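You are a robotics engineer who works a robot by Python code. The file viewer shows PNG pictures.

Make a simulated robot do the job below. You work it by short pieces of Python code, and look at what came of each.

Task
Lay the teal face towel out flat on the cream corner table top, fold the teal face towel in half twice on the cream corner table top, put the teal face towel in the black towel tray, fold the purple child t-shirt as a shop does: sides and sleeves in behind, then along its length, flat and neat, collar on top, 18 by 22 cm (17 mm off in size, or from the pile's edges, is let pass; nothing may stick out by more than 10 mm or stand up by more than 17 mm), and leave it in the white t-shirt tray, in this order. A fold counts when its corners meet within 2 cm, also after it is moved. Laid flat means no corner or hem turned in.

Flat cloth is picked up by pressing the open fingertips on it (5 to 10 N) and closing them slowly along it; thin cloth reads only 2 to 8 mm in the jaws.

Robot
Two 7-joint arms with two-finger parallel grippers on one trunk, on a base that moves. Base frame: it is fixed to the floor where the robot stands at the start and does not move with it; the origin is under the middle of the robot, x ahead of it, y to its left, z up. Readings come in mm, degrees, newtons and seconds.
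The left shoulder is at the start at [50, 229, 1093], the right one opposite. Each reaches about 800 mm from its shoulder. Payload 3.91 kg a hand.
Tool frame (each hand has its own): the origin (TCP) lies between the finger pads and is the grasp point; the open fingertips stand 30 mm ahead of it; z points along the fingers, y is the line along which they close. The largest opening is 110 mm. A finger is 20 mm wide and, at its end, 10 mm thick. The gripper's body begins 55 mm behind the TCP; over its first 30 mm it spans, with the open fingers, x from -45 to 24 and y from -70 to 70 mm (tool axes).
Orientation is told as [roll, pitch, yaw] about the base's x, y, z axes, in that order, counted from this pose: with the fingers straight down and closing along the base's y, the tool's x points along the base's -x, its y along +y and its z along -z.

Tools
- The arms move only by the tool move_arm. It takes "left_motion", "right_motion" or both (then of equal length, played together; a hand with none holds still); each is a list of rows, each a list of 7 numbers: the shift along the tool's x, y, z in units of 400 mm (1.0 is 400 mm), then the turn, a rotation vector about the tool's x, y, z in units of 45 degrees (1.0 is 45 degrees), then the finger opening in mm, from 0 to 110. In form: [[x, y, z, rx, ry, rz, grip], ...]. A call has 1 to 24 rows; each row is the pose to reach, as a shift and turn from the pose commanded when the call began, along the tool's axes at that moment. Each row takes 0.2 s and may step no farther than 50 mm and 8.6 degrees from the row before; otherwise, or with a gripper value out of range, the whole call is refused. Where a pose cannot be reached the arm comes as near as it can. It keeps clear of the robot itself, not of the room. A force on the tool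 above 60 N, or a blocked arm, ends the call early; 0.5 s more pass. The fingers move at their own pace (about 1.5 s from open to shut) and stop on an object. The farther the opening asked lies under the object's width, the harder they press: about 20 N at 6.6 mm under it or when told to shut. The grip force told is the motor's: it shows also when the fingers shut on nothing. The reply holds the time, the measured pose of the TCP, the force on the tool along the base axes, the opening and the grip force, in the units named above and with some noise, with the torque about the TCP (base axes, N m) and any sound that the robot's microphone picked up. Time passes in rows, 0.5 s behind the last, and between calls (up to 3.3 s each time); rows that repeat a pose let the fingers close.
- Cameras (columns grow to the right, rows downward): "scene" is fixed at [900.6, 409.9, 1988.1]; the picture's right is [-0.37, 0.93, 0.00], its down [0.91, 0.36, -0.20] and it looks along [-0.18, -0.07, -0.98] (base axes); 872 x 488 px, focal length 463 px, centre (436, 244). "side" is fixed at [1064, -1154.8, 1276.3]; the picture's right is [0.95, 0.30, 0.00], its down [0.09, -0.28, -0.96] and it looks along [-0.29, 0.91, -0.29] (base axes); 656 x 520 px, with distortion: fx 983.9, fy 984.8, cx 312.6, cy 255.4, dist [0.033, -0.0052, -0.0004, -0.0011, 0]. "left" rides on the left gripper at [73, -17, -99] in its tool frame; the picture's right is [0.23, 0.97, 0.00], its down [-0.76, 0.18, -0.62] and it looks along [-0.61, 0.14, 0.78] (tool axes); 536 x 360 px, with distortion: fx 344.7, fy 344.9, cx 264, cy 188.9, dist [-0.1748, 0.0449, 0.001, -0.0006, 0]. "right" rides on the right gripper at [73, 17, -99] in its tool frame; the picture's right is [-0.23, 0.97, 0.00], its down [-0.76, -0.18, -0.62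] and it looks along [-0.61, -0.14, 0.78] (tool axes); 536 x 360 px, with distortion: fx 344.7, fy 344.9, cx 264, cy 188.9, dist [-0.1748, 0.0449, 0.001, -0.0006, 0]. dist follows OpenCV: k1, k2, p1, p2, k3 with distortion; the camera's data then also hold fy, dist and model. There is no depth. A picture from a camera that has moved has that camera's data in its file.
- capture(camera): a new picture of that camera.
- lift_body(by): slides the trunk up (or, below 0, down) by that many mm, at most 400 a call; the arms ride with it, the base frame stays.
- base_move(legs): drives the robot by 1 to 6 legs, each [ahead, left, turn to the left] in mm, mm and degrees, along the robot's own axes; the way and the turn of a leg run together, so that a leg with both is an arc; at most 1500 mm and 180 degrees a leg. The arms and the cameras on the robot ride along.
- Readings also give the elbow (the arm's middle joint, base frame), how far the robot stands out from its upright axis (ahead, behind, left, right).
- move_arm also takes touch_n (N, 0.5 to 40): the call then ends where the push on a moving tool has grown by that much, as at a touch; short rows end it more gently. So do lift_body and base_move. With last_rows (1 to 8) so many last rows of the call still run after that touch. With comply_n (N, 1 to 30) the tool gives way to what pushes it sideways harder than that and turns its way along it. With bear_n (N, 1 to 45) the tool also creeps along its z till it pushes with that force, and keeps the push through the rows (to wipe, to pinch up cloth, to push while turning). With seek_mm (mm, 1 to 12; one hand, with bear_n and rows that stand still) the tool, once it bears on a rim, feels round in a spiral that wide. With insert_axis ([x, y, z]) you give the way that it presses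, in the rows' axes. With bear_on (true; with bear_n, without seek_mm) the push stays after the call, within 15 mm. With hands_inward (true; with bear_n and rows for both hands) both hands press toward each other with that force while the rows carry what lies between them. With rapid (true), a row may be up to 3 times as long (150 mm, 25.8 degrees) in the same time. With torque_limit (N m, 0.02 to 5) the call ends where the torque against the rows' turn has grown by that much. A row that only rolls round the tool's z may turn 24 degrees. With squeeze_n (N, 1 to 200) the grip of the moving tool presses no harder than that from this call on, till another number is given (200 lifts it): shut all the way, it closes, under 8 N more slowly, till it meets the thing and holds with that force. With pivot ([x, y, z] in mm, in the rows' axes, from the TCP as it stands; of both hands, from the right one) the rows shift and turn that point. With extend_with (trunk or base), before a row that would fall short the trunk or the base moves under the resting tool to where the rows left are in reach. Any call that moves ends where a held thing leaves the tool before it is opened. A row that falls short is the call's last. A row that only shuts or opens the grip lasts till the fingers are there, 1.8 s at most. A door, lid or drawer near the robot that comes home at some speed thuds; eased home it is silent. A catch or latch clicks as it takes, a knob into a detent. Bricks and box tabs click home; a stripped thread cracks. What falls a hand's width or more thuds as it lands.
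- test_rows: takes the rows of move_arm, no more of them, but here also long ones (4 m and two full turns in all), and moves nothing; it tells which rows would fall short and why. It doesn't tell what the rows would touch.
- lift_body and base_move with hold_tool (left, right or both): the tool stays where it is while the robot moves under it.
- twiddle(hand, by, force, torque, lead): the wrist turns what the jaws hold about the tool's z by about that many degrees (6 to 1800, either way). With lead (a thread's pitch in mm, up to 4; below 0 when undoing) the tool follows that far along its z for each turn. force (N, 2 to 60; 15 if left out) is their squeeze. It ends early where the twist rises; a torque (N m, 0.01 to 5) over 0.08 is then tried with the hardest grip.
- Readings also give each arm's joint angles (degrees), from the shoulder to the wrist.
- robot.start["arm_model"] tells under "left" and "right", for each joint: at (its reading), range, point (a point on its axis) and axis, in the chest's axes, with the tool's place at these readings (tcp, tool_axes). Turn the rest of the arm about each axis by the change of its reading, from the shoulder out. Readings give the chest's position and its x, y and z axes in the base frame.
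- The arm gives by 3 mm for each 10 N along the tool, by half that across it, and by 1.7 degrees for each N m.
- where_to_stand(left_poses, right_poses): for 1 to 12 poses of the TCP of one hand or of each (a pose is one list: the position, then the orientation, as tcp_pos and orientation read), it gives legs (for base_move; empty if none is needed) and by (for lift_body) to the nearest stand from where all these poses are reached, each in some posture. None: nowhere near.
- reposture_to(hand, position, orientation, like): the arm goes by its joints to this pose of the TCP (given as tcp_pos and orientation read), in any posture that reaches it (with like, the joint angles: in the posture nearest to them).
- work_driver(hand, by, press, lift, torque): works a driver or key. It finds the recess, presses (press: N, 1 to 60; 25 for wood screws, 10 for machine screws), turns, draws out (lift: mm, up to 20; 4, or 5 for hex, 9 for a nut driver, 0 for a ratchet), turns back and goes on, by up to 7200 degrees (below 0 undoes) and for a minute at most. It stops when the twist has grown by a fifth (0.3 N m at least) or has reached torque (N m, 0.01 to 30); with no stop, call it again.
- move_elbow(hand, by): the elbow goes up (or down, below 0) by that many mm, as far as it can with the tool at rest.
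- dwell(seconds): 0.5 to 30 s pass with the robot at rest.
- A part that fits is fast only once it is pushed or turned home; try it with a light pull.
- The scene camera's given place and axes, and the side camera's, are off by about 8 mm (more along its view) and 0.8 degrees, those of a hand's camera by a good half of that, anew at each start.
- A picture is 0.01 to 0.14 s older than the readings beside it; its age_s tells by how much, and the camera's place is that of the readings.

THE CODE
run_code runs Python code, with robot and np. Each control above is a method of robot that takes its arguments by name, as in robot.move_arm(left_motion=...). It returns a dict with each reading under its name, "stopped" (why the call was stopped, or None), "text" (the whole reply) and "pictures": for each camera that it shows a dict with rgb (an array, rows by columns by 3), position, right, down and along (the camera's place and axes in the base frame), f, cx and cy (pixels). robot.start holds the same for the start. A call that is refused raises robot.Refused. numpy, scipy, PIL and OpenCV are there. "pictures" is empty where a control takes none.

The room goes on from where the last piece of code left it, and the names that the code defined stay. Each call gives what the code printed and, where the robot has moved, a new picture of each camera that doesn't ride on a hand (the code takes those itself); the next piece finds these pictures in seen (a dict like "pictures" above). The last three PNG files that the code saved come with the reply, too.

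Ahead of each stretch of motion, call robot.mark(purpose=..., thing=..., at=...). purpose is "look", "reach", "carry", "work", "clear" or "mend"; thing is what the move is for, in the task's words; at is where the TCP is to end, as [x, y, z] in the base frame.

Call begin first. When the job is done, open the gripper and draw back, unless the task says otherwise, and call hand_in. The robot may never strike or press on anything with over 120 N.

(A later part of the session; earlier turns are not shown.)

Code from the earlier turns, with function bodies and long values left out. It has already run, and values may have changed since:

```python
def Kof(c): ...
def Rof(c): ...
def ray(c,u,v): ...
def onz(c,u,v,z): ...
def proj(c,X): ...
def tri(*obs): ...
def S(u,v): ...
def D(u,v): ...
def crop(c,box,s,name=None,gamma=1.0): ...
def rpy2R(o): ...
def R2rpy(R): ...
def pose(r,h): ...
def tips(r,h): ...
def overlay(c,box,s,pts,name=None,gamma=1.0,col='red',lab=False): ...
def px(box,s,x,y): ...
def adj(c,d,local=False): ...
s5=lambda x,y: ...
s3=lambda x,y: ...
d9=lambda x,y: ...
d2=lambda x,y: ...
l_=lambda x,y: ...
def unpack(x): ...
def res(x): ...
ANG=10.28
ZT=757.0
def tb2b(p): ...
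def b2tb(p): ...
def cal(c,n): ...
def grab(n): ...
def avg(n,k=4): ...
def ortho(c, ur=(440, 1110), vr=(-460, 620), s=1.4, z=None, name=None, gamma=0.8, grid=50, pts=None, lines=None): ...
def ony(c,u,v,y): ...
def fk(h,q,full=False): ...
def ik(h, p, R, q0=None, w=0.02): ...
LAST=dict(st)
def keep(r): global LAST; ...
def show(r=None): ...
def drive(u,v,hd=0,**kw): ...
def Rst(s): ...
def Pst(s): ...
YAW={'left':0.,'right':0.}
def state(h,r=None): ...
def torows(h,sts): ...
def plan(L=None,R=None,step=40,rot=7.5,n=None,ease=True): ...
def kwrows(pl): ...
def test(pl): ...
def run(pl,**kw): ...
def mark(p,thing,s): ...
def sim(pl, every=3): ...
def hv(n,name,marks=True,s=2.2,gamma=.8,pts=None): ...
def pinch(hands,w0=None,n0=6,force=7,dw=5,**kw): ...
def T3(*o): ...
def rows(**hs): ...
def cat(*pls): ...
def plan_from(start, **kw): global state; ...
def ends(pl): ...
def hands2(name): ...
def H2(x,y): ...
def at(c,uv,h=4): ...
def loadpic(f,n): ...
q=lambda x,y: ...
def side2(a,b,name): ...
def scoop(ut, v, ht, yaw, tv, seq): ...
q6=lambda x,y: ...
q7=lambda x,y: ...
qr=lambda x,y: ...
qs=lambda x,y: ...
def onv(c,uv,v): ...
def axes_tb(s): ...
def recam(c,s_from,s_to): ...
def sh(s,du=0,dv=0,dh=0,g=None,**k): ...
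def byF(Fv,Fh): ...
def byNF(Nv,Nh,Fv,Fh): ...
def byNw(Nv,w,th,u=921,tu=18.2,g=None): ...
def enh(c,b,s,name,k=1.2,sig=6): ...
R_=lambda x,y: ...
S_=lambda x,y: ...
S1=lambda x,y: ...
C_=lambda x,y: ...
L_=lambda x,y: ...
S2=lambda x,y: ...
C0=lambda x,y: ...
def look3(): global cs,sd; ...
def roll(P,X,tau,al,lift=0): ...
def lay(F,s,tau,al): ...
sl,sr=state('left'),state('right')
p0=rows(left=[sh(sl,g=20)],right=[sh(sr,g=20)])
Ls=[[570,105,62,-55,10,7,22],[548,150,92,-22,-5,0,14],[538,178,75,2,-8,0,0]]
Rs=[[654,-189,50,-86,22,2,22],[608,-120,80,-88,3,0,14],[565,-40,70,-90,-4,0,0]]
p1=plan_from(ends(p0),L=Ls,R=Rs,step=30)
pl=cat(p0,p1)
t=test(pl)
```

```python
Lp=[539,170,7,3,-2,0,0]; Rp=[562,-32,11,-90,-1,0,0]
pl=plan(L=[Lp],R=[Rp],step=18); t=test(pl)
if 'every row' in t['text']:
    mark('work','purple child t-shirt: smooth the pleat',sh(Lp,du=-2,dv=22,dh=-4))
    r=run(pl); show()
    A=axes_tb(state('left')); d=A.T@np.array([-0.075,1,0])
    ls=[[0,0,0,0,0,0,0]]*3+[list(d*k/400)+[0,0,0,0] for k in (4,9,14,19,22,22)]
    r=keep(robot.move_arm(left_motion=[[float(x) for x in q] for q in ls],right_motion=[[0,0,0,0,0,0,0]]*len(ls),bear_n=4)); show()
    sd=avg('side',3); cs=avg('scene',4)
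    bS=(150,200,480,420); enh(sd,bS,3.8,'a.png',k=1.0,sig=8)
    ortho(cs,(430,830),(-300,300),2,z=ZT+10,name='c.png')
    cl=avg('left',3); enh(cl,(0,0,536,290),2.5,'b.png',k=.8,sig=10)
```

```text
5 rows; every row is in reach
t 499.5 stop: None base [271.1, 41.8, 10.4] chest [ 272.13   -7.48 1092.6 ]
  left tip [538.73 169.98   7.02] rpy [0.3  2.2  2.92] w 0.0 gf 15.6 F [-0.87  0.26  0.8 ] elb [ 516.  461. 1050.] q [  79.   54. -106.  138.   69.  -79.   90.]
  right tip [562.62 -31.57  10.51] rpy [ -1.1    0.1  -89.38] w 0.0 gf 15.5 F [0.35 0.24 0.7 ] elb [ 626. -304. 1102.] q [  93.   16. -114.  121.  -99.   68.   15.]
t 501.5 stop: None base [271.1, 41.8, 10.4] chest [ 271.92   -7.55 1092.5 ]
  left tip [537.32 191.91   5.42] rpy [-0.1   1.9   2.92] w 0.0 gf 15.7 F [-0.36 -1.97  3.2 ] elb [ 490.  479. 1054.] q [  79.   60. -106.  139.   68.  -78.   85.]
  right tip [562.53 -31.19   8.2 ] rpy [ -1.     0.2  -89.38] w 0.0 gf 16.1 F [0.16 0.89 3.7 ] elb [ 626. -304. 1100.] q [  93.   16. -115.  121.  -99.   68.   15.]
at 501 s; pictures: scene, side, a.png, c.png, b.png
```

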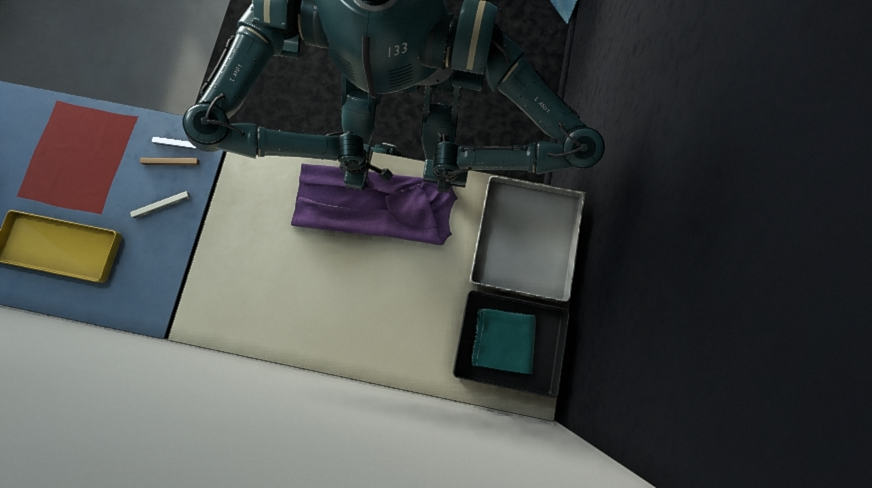

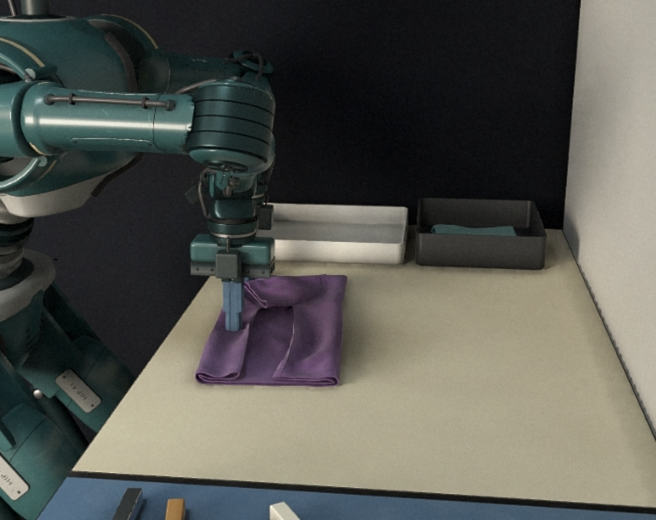

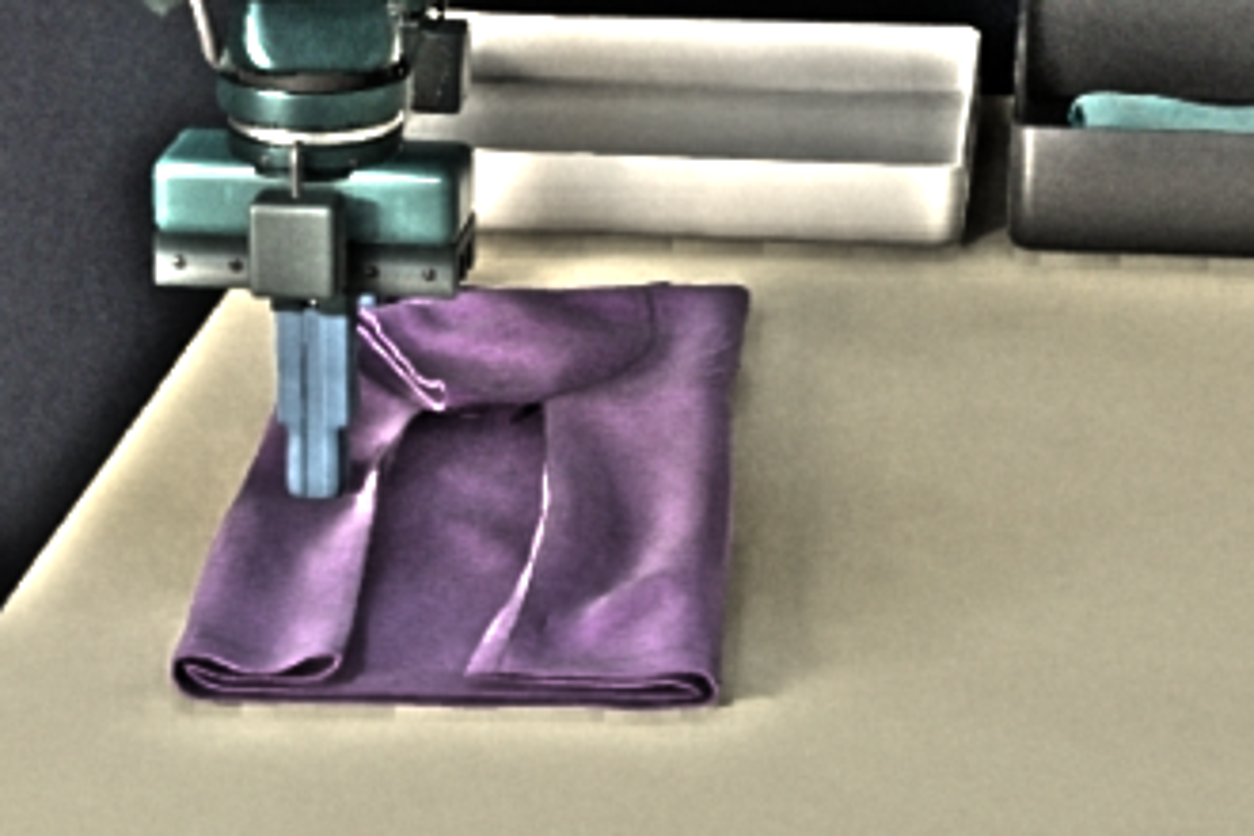

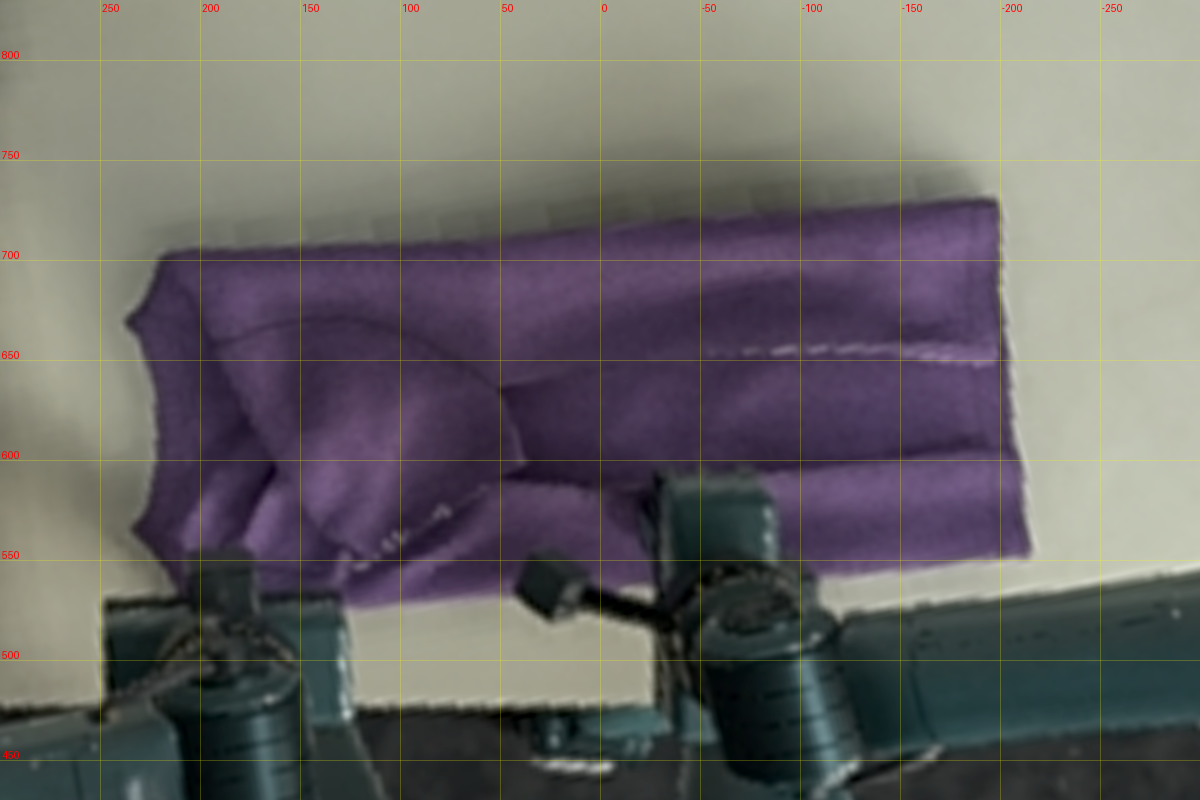

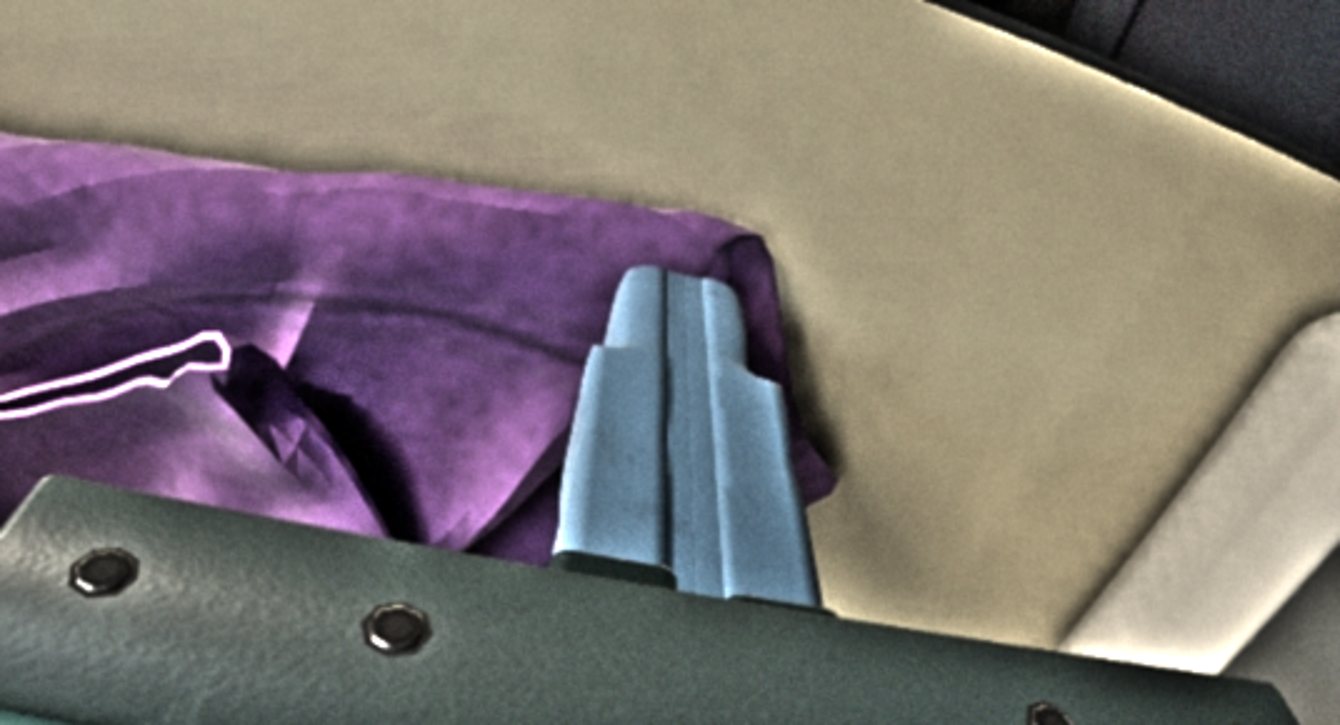

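```python
bL=(0,0)
print('cuff top',T3((sd,*px(bS,3.8,362,315)),(cl,*px(bL,2.5,215,345))))
for nm,p,vs in (('cuff top',(362,315),(115,125)),('cuff low',(440,392),(40,50,60)),('seam lip',(545,500),(-70,-90)),('sleeve mid',(520,340),(90,110))):
    print(nm,[onv(sd,px(bS,3.8,*p),v).round() for v in vs])
sd=avg('side',6); enh(sd,(225,262,355,332),10,'a.png',k=.8,sig=8)
cs=avg('scene',6); enh(cs,(365,165,465,255),11,'c.png',k=1.0,sig=6)
```

```text
cuff top (array([551.14, 121.26,  22.94]), [0.9, 0.9])
cuff top [array([553., 115.,  26.]), array([551., 125.,  22.])]
cuff low [array([599.,  40.,  21.]), array([597.,  50.,  17.]), array([595.,  60.,  13.])]
seam lip [array([656., -70.,  21.]), array([659., -90.,  29.])]
sleeve mid [array([623.,  90.,  26.]), array([620., 110.,  19.])]
at 501 s; pictures: a.png, c.png
```

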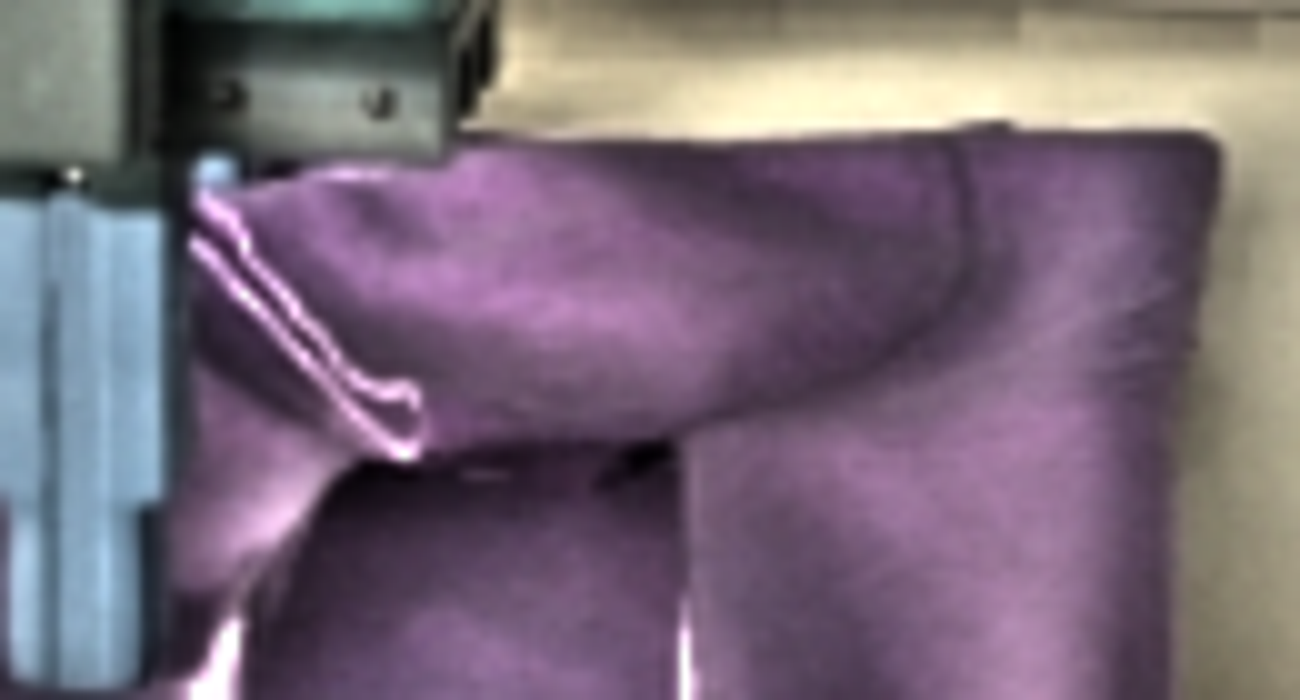

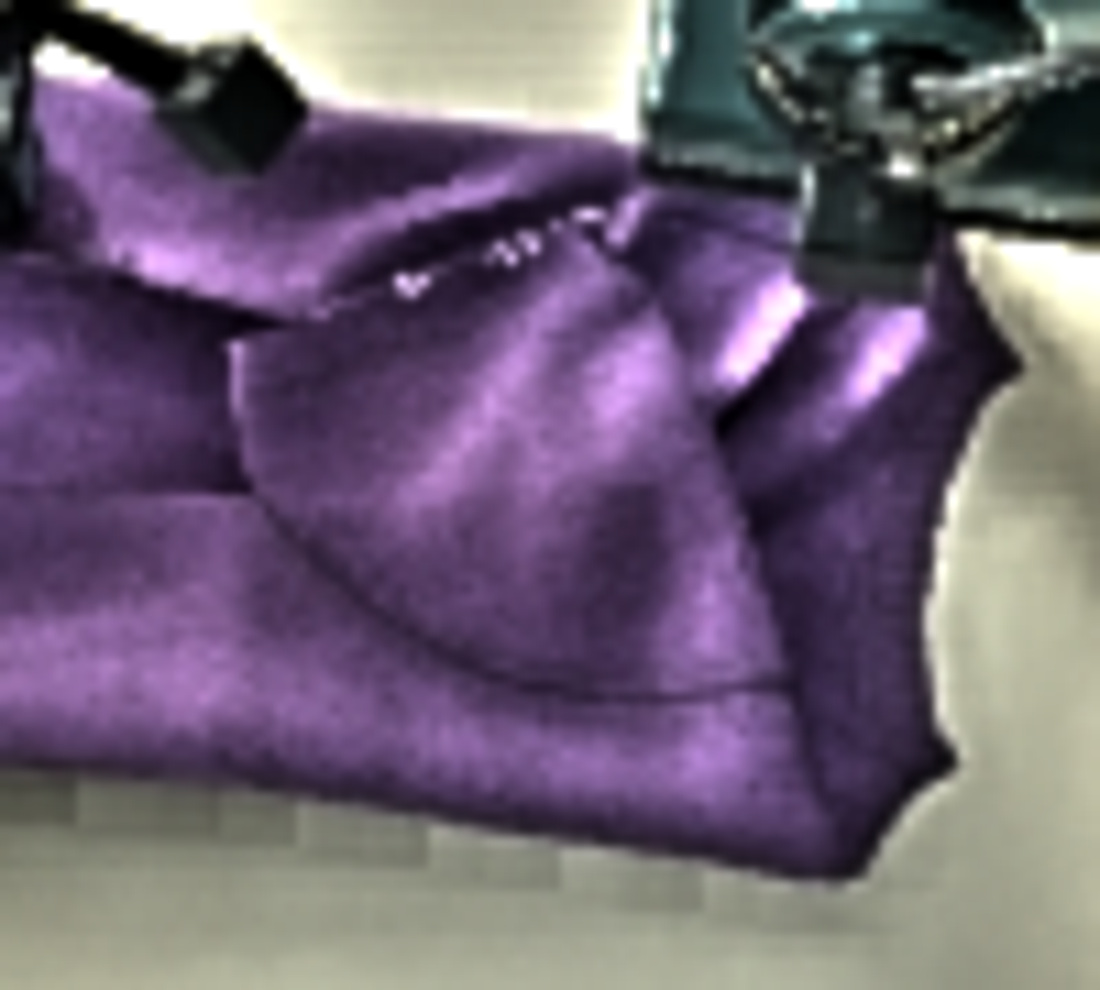

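```python
C0=np.array(LAST['chest axes']).T; cp0=np.array(LAST['chest position']); print(C0.round(3),cp0, LAST['robot x, y, heading'])
print([k for k in LAST.keys()])
print(LAST['text'][-900:])
```

```text
[[ 0.98 -0.18 -0.  ]
 [ 0.18  0.98 -0.  ]
 [ 0.    0.    1.  ]] [ 268.9   41.1 1092.5] [271.1, 41.8, 10.4]
['stopped', 'text', 'clock', 'left_tcp_pos', 'left_orientation', 'left_force', 'left_moment', 'left_grip_width', 'left_grasp_force', 'left_joint angles', 'left_elbow', 'right_tcp_pos', 'right_orientation', 'right_force', 'right_moment', 'right_grip_width', 'right_grasp_force', 'right_joint angles', 'right_elbow', "left joints allow a turn about the tool's z of", "right joints allow a turn about the tool's z of", 'trunk travel left (down, up)', 'robot x, y, heading', 'stands out', 'chest position', 'chest axes']
ion: [-0.1, 1.9, 13.2]
left_force: [0.0, -2.0, 3.2]
left_moment: [-0.07, -0.11, 0.0]
left_grip_width: 0.0
left_grasp_force: 15.7
left_joint angles: [79.0, 59.6, -106.5, 139.1, 68.2, -77.8, 85.3]
left_elbow: [396.9, 559.0, 1053.9]
right_tcp_pos: [559.6, 69.7, 795.2]
right_orientation: [-1.0, 0.2, -79.1]
right_force: [0.0, 0.9, 3.7]
right_moment: [-0.06, 0.0, 0.01]
right_grip_width: 0.0
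right_grasp_force: 16.1
right_joint angles: [93.0, 15.9, -114.7, 120.8, -99.1, 67.6, 15.4]
right_elbow: [669.9, -187.0, 1100.2]
left joints allow a turn about the tool's z of: [260.0, -90.0]
right joints allow a turn about the tool's z of: [160.0, -190.0]
trunk travel left (down, up): [-311.0, 192.0]
robot x, y, heading: [271.1, 41.8, 10.4]
stands out: [410.0, 300.0, 550.0, 360.0]
chest position: [268.9, 41.1, 1092.5]
chest axes: [[0.9837, 0.1799, 0.0003], [-0.1799, 0.9837, 0.0002], [-0.0002, -0.0002, 1.0]]
at 501 s; pictures: none, as the robot has not moved
```

```python
def frameB(B):
    a=np.radians(ANG+B[2]); C=np.array([[np.cos(a),-np.sin(a),0],[np.sin(a),np.cos(a),0],[0,0,1]])
    return C,tb2b([B[0],B[1],B[3] if len(B)>3 else 1093.])
def handpts(s):
    A=axes_tb(s); t=np.array(s[:3]); P=[];Rr=[]
    for x in (-12,12):
        for y in (-58,-30,0,30,58):
            for z in (-97,-125): P.append([x,y,z]);Rr.append(14)
    P.append([-32,0,-112]);Rr.append(20); P.append([75,0,-129]);Rr.append(36)
    for z in (-160,-190,-220): P.append([0,0,z]);Rr.append(44)
    for z in (-10,-35,-60): P.append([0,0,z]);Rr.append(22)
    return np.array(P,float)@A.T+t,np.array(Rr,float)
def simb(pl,Bs,q=None,every=3,tag=''):
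    q=dict(q or {h:np.array(LAST[h+'_joint angles'],float) for h in pl}); n=len(pl['left']); worst=1e9; emax=-1e9; errm=0
    for i in range(n):
        B=Bs[i] if np.ndim(Bs)==2 else Bs; C,cp=frameB(B); S={};txt=''
        for h in ('left','right'):
            p,R=Pst(pl[h][i]); q[h],e1,e2=ik(h,C.T@(p-cp),C.T@R,q[h]); J=fk(h,q[h],True)[2]
            el=b2tb(C@J[3]+cp)-[0,0,ZT]; P,r_=handpts(pl[h][i]); w=P[-4]
            S[h]=(np.vstack([P,[el+(w-el)*k for k in np.linspace(0,1,9)]]),np.r_[r_,62,52,46,44,42,42,42,42,42])
            txt+=' %s q%s e%.0f elb%s'%(h[0],q[h].round().astype(int),e1+e2,el.round().astype(int)); errm=max(errm,e1+e2)
            if h=='left': emax=max(emax,el[1])
        d=(np.linalg.norm(S['left'][0][:,None]-S['right'][0][None],axis=2)-S['left'][1][:,None]-S['right'][1][None]).min(); worst=min(worst,d)
        if every and (i%every==0 or i==n-1): print(tag,i,'gap %.0f'%d,txt)
    print(tag,'min gap %.0f, left elbow v max %.0f, err %.0f'%(worst,emax,errm)); return q
B0=[272,-7.5,0]; B1=[180,-70,0]; B3=[170,110,35]
sl,sr=state('left'),state('right')
Ln=[570,-201.6,55,4.5,0,6,32]; Rf=[712,-187.5,55,-175.5,0,6,32]
Ls=[sh(sl,dh=45,dv=2),[560,140,80,3,-2,0,10],[610,10,80,4,0,3,24],sh(Ln,du=92,dv=62.5)]
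Rs=[sh(sr,dh=45),[670,-70,80,-125,0,0,10],[780,-112,75,-165,0,3,24],sh(Rf,du=92,dv=62.5)]
pA=plan(L=Ls,R=Rs,step=36); t=test(pA)
q=simb(pA,B0,every=4,tag='A')
def strip(y,x): return np.array([642,-207.5])+y*np.array([-.078,.997])+x*np.array([.997,.078])
def two(y,h,tvl,tvr,g=0): return [*strip(y,-71),h,4.5,0,tvl,g],[*strip(y,71),h+3,-175.5,0,tvr,g]
st=dict(left=sh(Ln,dh=-52,g=0),right=sh(Rf,dh=-52,g=0))
W=[two(25,35,12,12),two(85,115,15,18),two(190,155,0,14),two(295,125,-25,6)]
pF1=plan_from(st,L=[w[0] for w in W],R=[w[1] for w in W],step=30)
q=simb(pF1,B1,q,every=5,tag='F1')
hold=rows(left=[W[-1][0]]*8,right=[W[-1][1]]*8)
q=simb(hold,np.linspace(B1,B3,8),q,every=2,tag='hold')
W=[two(355,80,-28,-15),two(389,36,-28,-28)]
pF2=plan_from(ends(pF1),L=[w[0] for w in W],R=[w[1] for w in W],step=25)
q=simb(pF2,B3,q,every=4,tag='F2')
W=[two(405,60,-10,-10),two(408,5,-6,-6),two(300,170,-10,-10),two(260,240,0,0),([573,400,270,0,0,20,0],[715,400,270,-180,0,20,0]),([573,535,215,0,0,38,0],[715,535,215,-180,0,38,0]),([573,430,130,0,0,38,0],[715,430,130,-180,0,38,0]),([573,358,28,0,0,35,0],[715,358,28,-180,0,35,0])]
pT=plan_from(ends(pF2),L=[w[0] for w in W],R=[w[1] for w in W],step=35)
q=simb(pT,B3,q,every=4,tag='T')
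```

```text
18 rows; every row is in reach
A 0 gap 44  l q[  81   61 -105  141   71  -79   85] e0 elb[488 482 305] r q[  95   16 -113  122  -97   69   15] e0 elb[ 624 -306  354]
A 4 gap 77  l q[ 86  54 -95 140  84 -86  89] e0 elb[519 461 320] r q[ 101   24 -108  115  -87   73   21] e0 elb[ 610 -343  383]
A 8 gap 94  l q[ 86  39 -94 132  85 -87  96] e0 elb[573 403 318] r q[ 100   26 -109  101  -84   74   32] e0 elb[ 605 -357  379]
A 12 gap 96  l q[ 87  16 -94 112  86 -90 100] e0 elb[624 290 318] r q[  98   27 -109   85  -80   73   42] e0 elb[ 606 -358  367]
A 16 gap 27  l q[ 85  -9 -95  78  86 -90  92] e0 elb[623 152 306] r q[  95   27 -109   80  -79   70   45] e0 elb[ 607 -360  353]
A 17 gap 13  l q[ 84 -13 -95  72  86 -90  90] e0 elb[618 134 305] r q[  94   27 -109   80  -79   70   45] e0 elb[ 606 -361  352]
A min gap 13, left elbow v max 483, err 6
F1 0 gap 14  l q[ 81 -15 -99  68  84 -89  89] e0 elb[520  61 286] r q[  90   27 -109   78  -80   65   43] e0 elb[ 514 -424  329]
F1 5 gap 29  l q[  93    0  -92   90   92 -102   94] e0 elb[540 140 349] r q[  98   23 -101   80  -71   69   49] e0 elb[ 522 -400  371]
F1 10 gap 45  l q[ 87  41 -81 120  94 -88  84] e0 elb[478 346 327] r q[ 100   -3 -101   60  -70   76   56] e0 elb[ 534 -264  387]
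F1 13 gap 55  l q[ 77  63 -77 125  98 -72  64] e0 elb[386 426 304] r q[ 95 -20 -99  39 -75  82  53] e0 elb[ 514 -174  358]
F1 min gap 14, left elbow v max 426, err 0
hold 0 gap 55  l q[ 77  63 -77 125  98 -72  64] e0 elb[386 426 304] r q[ 95 -20 -99  39 -76  82  53] e0 elb[ 514 -174  358]
hold 2 gap 55  l q[ 80  39 -80 114  95 -74  68] e0 elb[402 435 293] r q[  98    8 -101   70  -77   78   66] e0 elb[ 573 -206  376]
hold 4 gap 55  l q[ 81  17 -82 102  94 -74  68] e0 elb[400 434 292] r q[ 101   33 -104   91  -79   76   72] e0 elb[ 602 -216  384]
hold 6 gap 55  l q[ 82  -4 -84  88  94 -75  64] e0 elb[385 425 294] r q[ 105   58 -106  107  -82   78   73] e0 elb[ 609 -219  376]
hold 7 gap 55  l q[ 82 -14 -84  80  94 -75  62] e0 elb[374 417 296] r q[ 106   71 -107  114  -84   81   72] e0 elb[ 602 -218  364]
hold min gap 55, left elbow v max 435, err 0
F2 0 gap 52  l q[ 81 -12 -85  81  94 -74  61] e0 elb[370 427 291] r q[ 106   67 -108  112  -85   82   74] e0 elb[ 612 -199  368]
F2 4 gap 39  l q[ 74  -1 -87  86  93 -70  52] e0 elb[337 479 254] r q[  98   37 -113   91  -85   92   83] e0 elb[651 -40 365]
F2 6 gap 38  l q[ 72   2 -89  85  92 -69  49] e0 elb[327 489 241] r q[  94   27 -115   81  -84   95   82] e0 elb[647  13 346]
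F2 min gap 38, left elbow v max 489, err 0
T 0 gap 38  l q[ 75   1 -89  86  91 -71  52] e0 elb[333 486 254] r q[  95   29 -114   84  -84   94   83] e0 elb[649  -1 353]
T 4 gap 38  l q[ 79  -8 -97  82  84 -78  60] e0 elb[360 447 278] r q[  93   41 -111   94  -90   77   84] e0 elb[653 -62 340]
T 8 gap 38  l q[ 89 -18 -86  77  93 -86  65] e0 elb[382 396 331] r q[ 107   55 -108  105  -83   93   79] e0 elb[ 635 -139  387]
T 12 gap 38  l q[119 -20 -90  78 117 -76  66] e49 elb[355 367 474] r q[ 119   70 -100  108  -74  101   70] e0 elb[ 595 -220  393]
T 16 gap 38  l q[117 -19 -92  66 111 -99  51] e0 elb[358 372 467] r q[115  51 -98  94 -71  90  77] e0 elb[ 631 -125  423]
T 20 gap 38  l q[ 117   -4  -97   73  106 -100   39] e0 elb[329 452 472] r q[110  30 -97  73 -71  83  78] e0 elb[636  -9 431]
T 24 gap 38  l q[ 116    6 -108   75   93  -98   28] e0 elb[302 498 468] r q[103  11 -93  49 -72  69  73] e0 elb[612  90 402]
T 28 gap 38  l q[ 110    2 -115   80   84  -94   38] e0 elb[324 492 432] r q[ 93  18 -95  62 -76  51  75] e0 elb[633  59 351]
T 32 gap 38  l q[  99  -11 -118   76   82  -92   51] e0 elb[368 435 374] r q[  87   36 -101   82  -83   41   77] e0 elb[652 -33 316]
T 34 gap 38  l q[  93  -15 -120   72   81  -90   53] e0 elb[377 416 343] r q[  83   38 -103   83  -85   38   76] e0 elb[651 -47 300]
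T min gap 38, left elbow v max 511, err 49
at 501 s; pictures: scene, side
```

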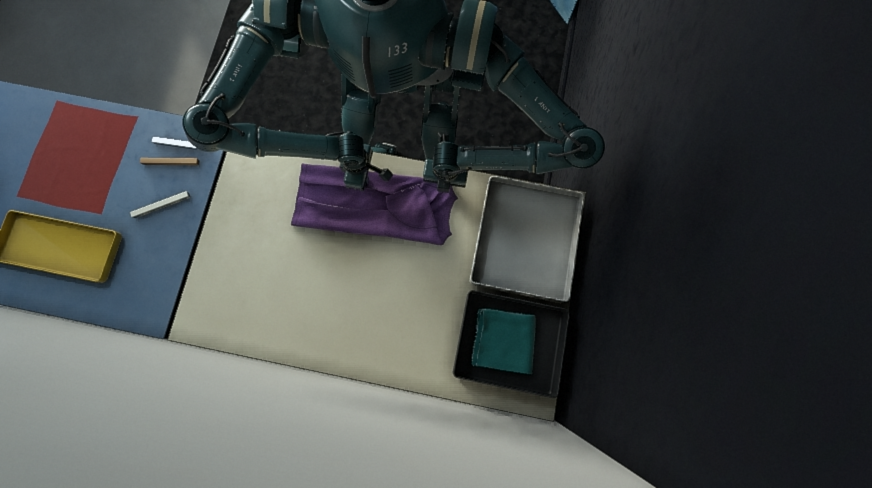

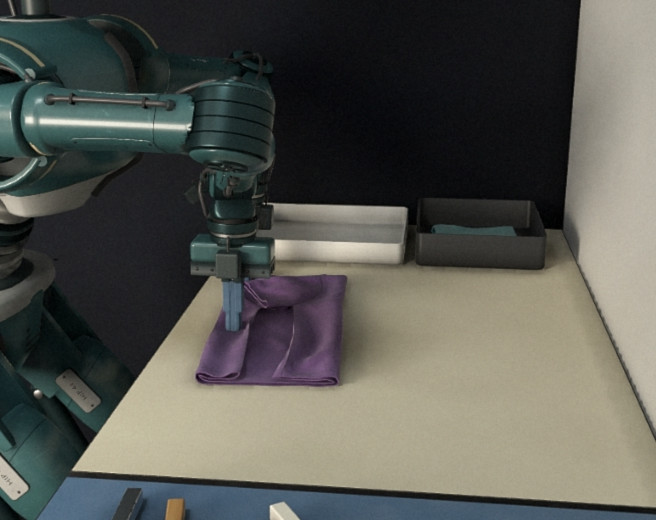

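```python
def rel(s,Ba,Bb):
    # state that, with the base at Ba, becomes s once the base has gone to Bb
    a=np.radians(Ba[2]-Bb[2]); M=np.array([[np.cos(a),-np.sin(a)],[np.sin(a),np.cos(a)]])
    p=M@(np.array(s[:2])-Bb[:2])+Ba[:2]; t=M@np.array(s[4:6])
    return [p[0],p[1],s[2],s[3]+Ba[2]-Bb[2],t[0],t[1],s[6]]
qn={h:np.array(LAST[h+'_joint angles'],float) for h in('left','right')}
for B1,yh,B3 in (([180,-110,0],265,[180,105,28]),([190,-150,10],270,[180,110,30]),([195,-200,18],250,[185,90,26]),([200,-110,-5],270,[180,110,30])):
    print(B1,yh,B3)
    pA=plan(L=[sh(sl,dh=45),[590,60,80,4,0,3,24],rel(Ln,B0,B1)],R=[sh(sr,dh=45),[760,-90,75,-160,0,3,24],rel(Rf,B0,B1)],step=36)
    q=simb(pA,B0,qn,every=0,tag='A')
    W=[two(25,35,12,12),two(85,115,15,18),two(180,155,0,18),two(yh,135,-25,12)]
    pF1=plan_from(st,L=[w[0] for w in W],R=[w[1] for w in W],step=30)
    q=simb(pF1,B1,q,every=100,tag='F1')
    q=simb(rows(left=[W[-1][0]]*6,right=[W[-1][1]]*6),np.linspace(B1,B3,6),q,every=100,tag='hold')
    W=[two(355,80,-28,-15),two(389,36,-28,-28),two(405,60,-10,-10),two(408,5,-6,-6),two(385,130,-10,-10),two(420,260,-5,-5),([573,400,270,0,0,15,0],[715,400,270,-180,0,15,0]),([573,535,215,0,0,38,0],[715,535,215,-180,0,38,0]),([573,430,130,0,0,38,0],[715,430,130,-180,0,38,0]),([573,358,28,0,0,35,0],[715,358,28,-180,0,35,0])]
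    pT=plan_from(ends(pF1),L=[w[0] for w in W],R=[w[1] for w in W],step=45)
    q=simb(pT,B3,q,every=0,tag='T')
```

```text
[180, -110, 0] 265 [180, 105, 28]
A min gap 18, left elbow v max 481, err 5
F1 0 gap 19  l q[ 81  -7 -99  78  82 -89  91] e0 elb[531  62 286] r q[  89   22 -108   76  -80   65   47] e0 elb[ 525 -435  326]
F1 12 gap 59  l q[ 79  64 -77 124 100 -73  62] e0 elb[379 390 311] r q[  97  -17 -100   42  -71   77   53] e0 elb[ 519 -229  366]
F1 min gap 19, left elbow v max 390, err 0
hold 0 gap 59  l q[ 79  64 -77 124 100 -73  62] e0 elb[379 390 311] r q[  97  -17 -100   42  -71   77   53] e0 elb[ 519 -229  366]
hold 5 gap 59  l q[ 84  -9 -85  86  93 -73  70] e0 elb[415 411 305] r q[ 109   68 -109  113  -80   74   66] e0 elb[ 577 -261  373]
hold min gap 59, left elbow v max 415, err 0
T min gap 32, left elbow v max 553, err 0
[190, -150, 10] 270 [180, 110, 30]
A min gap 34, left elbow v max 481, err 5
F1 0 gap 35  l q[  81  -11 -100   79   82  -89   86] e0 elb[505  57 288] r q[  92   32 -111   87  -83   62   59] e0 elb[ 574 -465  337]
F1 12 gap 59  l q[ 79  56 -77 116 103 -77  52] e0 elb[338 360 303] r q[  98   -9 -101   51  -72   74   63] e0 elb[ 565 -250  373]
F1 min gap 35, left elbow v max 360, err 0
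hold 0 gap 59  l q[ 79  56 -77 116 103 -77  52] e0 elb[338 360 303] r q[  98   -9 -101   51  -72   74   63] e0 elb[ 565 -250  373]
hold 5 gap 59  l q[ 83 -11 -84  85  94 -74  69] e0 elb[408 412 304] r q[ 110   71 -110  114  -81   75   67] e0 elb[ 579 -257  369]
hold min gap 59, left elbow v max 412, err 0
T min gap 38, left elbow v max 550, err 0
[195, -200, 18] 250 [185, 90, 26]
A min gap 39, left elbow v max 481, err 5
F1 0 gap 38  l q[  82  -11 -101   81   81  -88   81] e0 elb[479  50 290] r q[  93   36 -113   93  -86   61   68] e0 elb[ 614 -481  342]
F1 12 gap 59  l q[ 80  48 -77 108 104 -80  45] e0 elb[312 308 301] r q[  99   -1 -102   57  -73   73   70] e0 elb[ 597 -282  378]
F1 min gap 38, left elbow v max 308, err 0
hold 0 gap 59  l q[ 80  48 -77 108 104 -80  45] e0 elb[312 308 301] r q[  99   -1 -102   57  -73   73   70] e0 elb[ 597 -282  378]
hold 5 gap 59  l q[ 84  -7 -84  89  93 -73  73] e0 elb[427 401 304] r q[ 108   65 -109  112  -80   74   66] e0 elb[ 579 -276  377]
hold min gap 59, left elbow v max 401, err 0
T min gap 27, left elbow v max 553, err 10
[200, -110, -5] 270 [180, 110, 30]
A min gap 18, left elbow v max 481, err 5
F1 0 gap 20  l q[ 81   0 -99  87  82 -90  99] e0 elb[572  65 285] r q[  89   16 -108   75  -80   65   47] e0 elb[ 526 -437  325]
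F1 12 gap 59  l q[ 80  76 -79 132 101 -70  63] e0 elb[387 401 323] r q[ 92 -20 -90  46 -82  78  57] e8 elb[ 524 -243  347]
F1 min gap 20, left elbow v max 401, err 8
hold 0 gap 59  l q[ 80  76 -79 132 101 -70  63] e0 elb[387 401 323] r q[ 92 -20 -90  46 -82  78  57] e8 elb[ 524 -243  347]
hold 5 gap 59  l q[ 85 -11 -86  85  95 -72  69] e0 elb[408 413 310] r q[ 95  72 -92 114 -84  80  67] e0 elb[ 580 -258  345]
hold min gap 59, left elbow v max 424, err 8
T min gap 38, left elbow v max 549, err 0
at 501 s; pictures: none, as the robot has not moved
```

```python
B1=[190,-150,10]
La,Ra=rel(Ln,B0,B1),rel(Rf,B0,B1); La[2]=Ra[2]=62; print(np.round(La),np.round(Ra))
pA=plan(L=[sh(sl,dh=42,tu=-6),[590,70,75,0,-2,3,24],La],R=[sh(sr,dh=42),[740,-80,75,-160,0,3,24],Ra],step=36)
t=test(pA); q=simb(pA,B0,qn,every=0)
if 'every row' in t['text']:
    mark('reach','purple child t-shirt: hem corners',Rf)
    r=run(pA)
    if not r['stopped']:
        r=drive(*B1)
        YAW['left']+=10; YAW['right']+=10
    show(); print(state('left').round(1),state('right').round(1))
    sd=avg('side',3); cs=avg('scene',4)
    ortho(cs,(430,830),(-300,300),2,z=ZT+10,name='c.png')
    cl,cr=hands2('b.png')
```

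```text
[ 637. -124.   62.   -6.    1.    6.   32.] [ 780. -135.   62. -186.    1.    6.   32.]
18 rows; every row is in reach
 min gap 34, left elbow v max 480, err 0
t 507.3 stop: None base [213.8, -113.9, 20.4] chest [ 187.01 -150.69 1089.9 ]
  left tip [ 567.15 -201.41   59.67] rpy [ 6.1  -0.4   4.52] w 32.8 gf 0.0 F [-0.94 -0.13 -0.1 ] elb [ 506.   68. 1068.] q [ 86.  -9. -96.  82.  86. -90.  86.]
  right tip [ 708.55 -190.21   60.97] rpy [  -6.      0.4  -175.88] w 31.2 gf 0.1 F [0.09 0.49 0.3 ] elb [ 570. -467. 1117.] q [  97.   32. -110.   89.  -81.   69.   60.]
[ 567.1 -201.4   59.7    4.5   -0.1    6.1   32. ] [ 708.6 -190.2   61.  -175.9   -0.     6.    32. ]
at 507 s; pictures: scene, side, c.png, b.png
```

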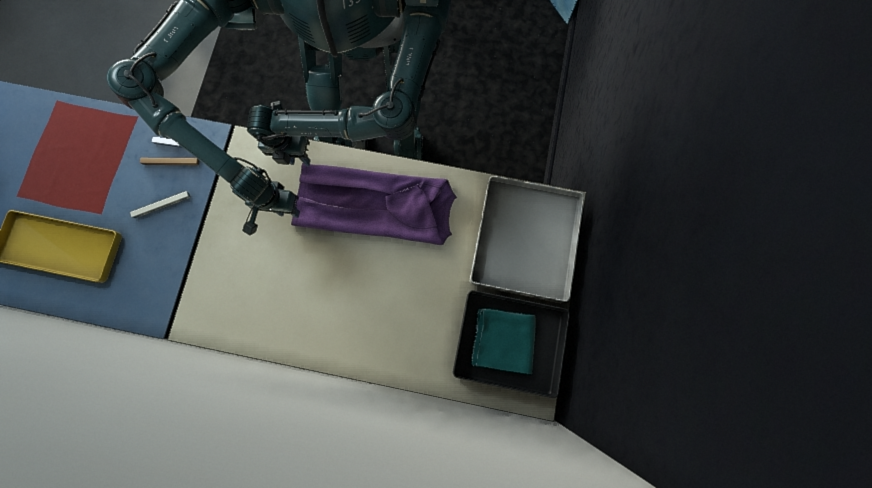

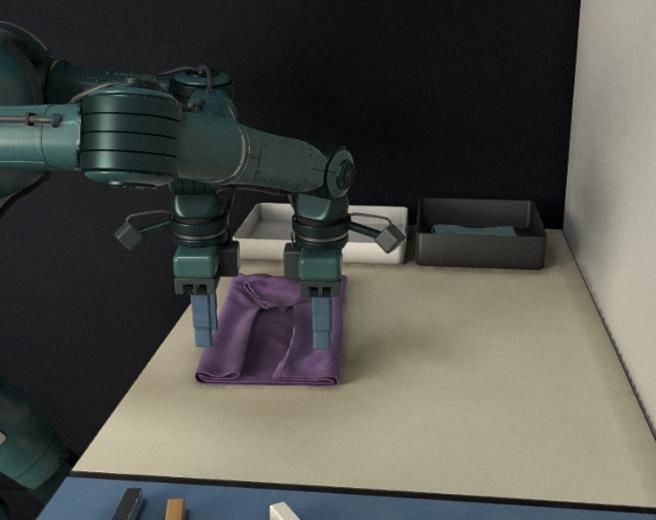

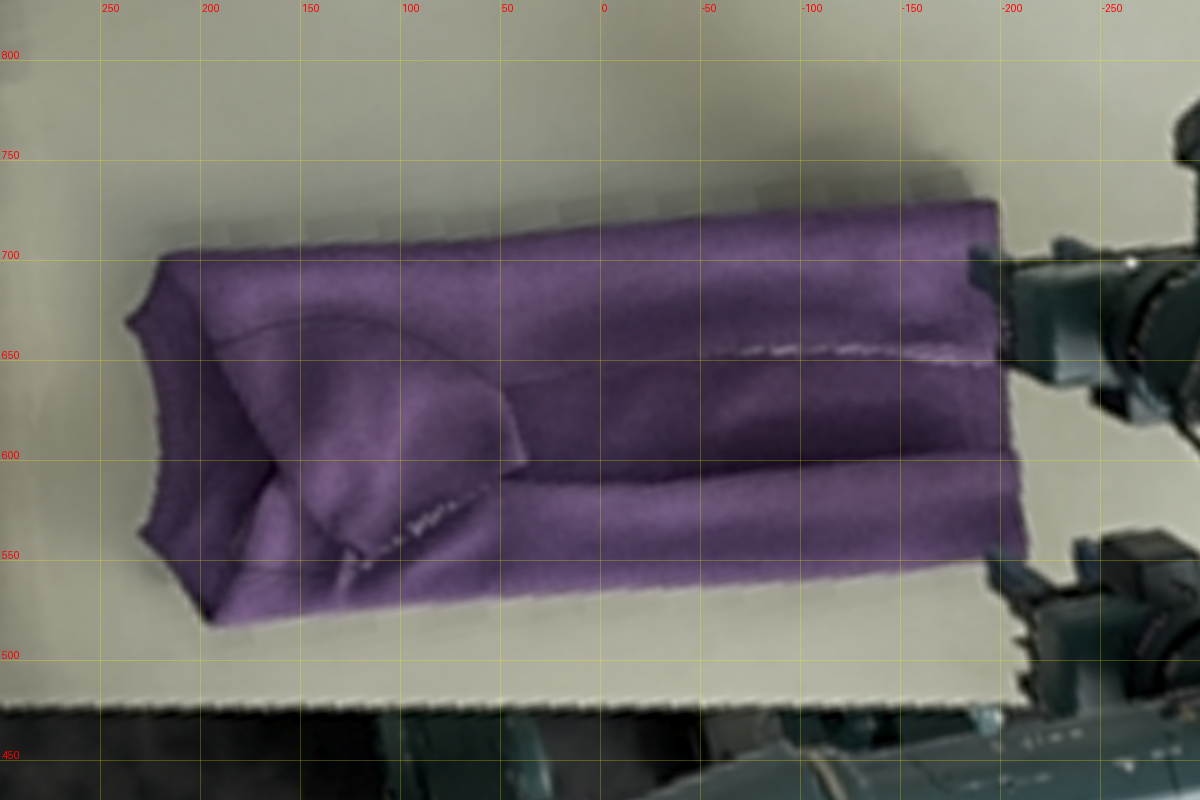

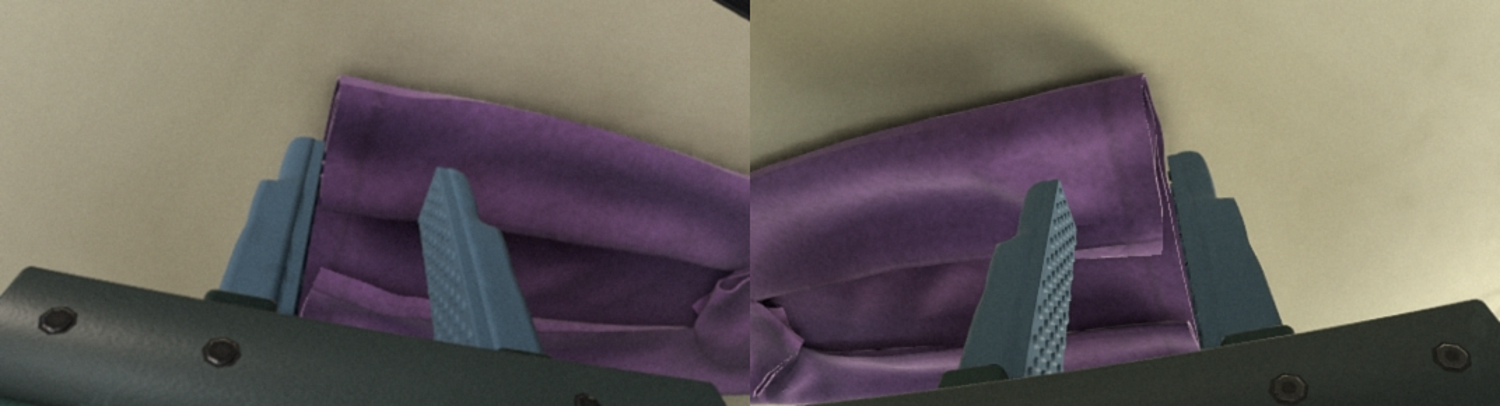

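```python
for p,h in (((340,76),6),((327,135),2),((318,200),2),((303,310),2)): print('L',at(cl,H2(*p),h).round(1))
for p,h in (((1143,74),6),((1163,130),2),((1175,215),2),((1197,340),2),((1162,250),8)): print('R',at(cr,H2(*p),h).round(1))
```

```text
L [ 554.6 -213.9]
L [ 581.1 -211.8]
L [ 612.7 -207.6]
L [ 682.5 -198.7]
R [ 725.8 -195. ]
R [ 700.9 -199.5]
R [ 659.5 -200.5]
R [ 575.6 -205.6]
R [ 644.7 -193.2]
at 507 s; pictures: none, as the robot has not moved
```

```python
Lp=[571,-198.5,7,4.5,-0.5,6,34]; Rp=[711,-184.8,10,-175.5,-0.5,6,34]
pl=plan(L=[Lp],R=[Rp],step=15); t=test(pl)
if 'every row' in t['text']:
    r=run(pl)
    r=pinch(['left','right'],w0=34,n0=4,force=5,dw=5); show()
    cl,cr=hands2('b.png'); sd=avg('side',3); bS=(170,270,370,410); enh(sd,bS,6,'a.png',k=1.0,sig=8)
    cs=avg('scene',4); ortho(cs,(430,830),(-300,300),2,z=ZT+10,name='c.png')
```

```text
5 rows; every row is in reach
t 511.8 stop: None base [213.8, -113.7, 20.4] chest [ 186.79 -150.25 1089.9 ]
  left tip [ 570.8  -198.      4.95] rpy [ 5.8  -0.1   4.52] w 5.9 gf 12.5 F [-0.68 -0.38  4.7 ] elb [ 502.   66. 1037.] q [  81.  -10. -100.   79.   82.  -85.   85.]
  right tip [ 711.52 -183.72    6.88] rpy [  -6.2    -0.2  -175.78] w 6.6 gf 13.7 F [-0.39  0.07  5.7 ] elb [ 576. -452. 1086.] q [  91.   30. -111.   84.  -84.   64.   59.]
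at 512 s; pictures: scene, side, b.png, a.png, c.png
```

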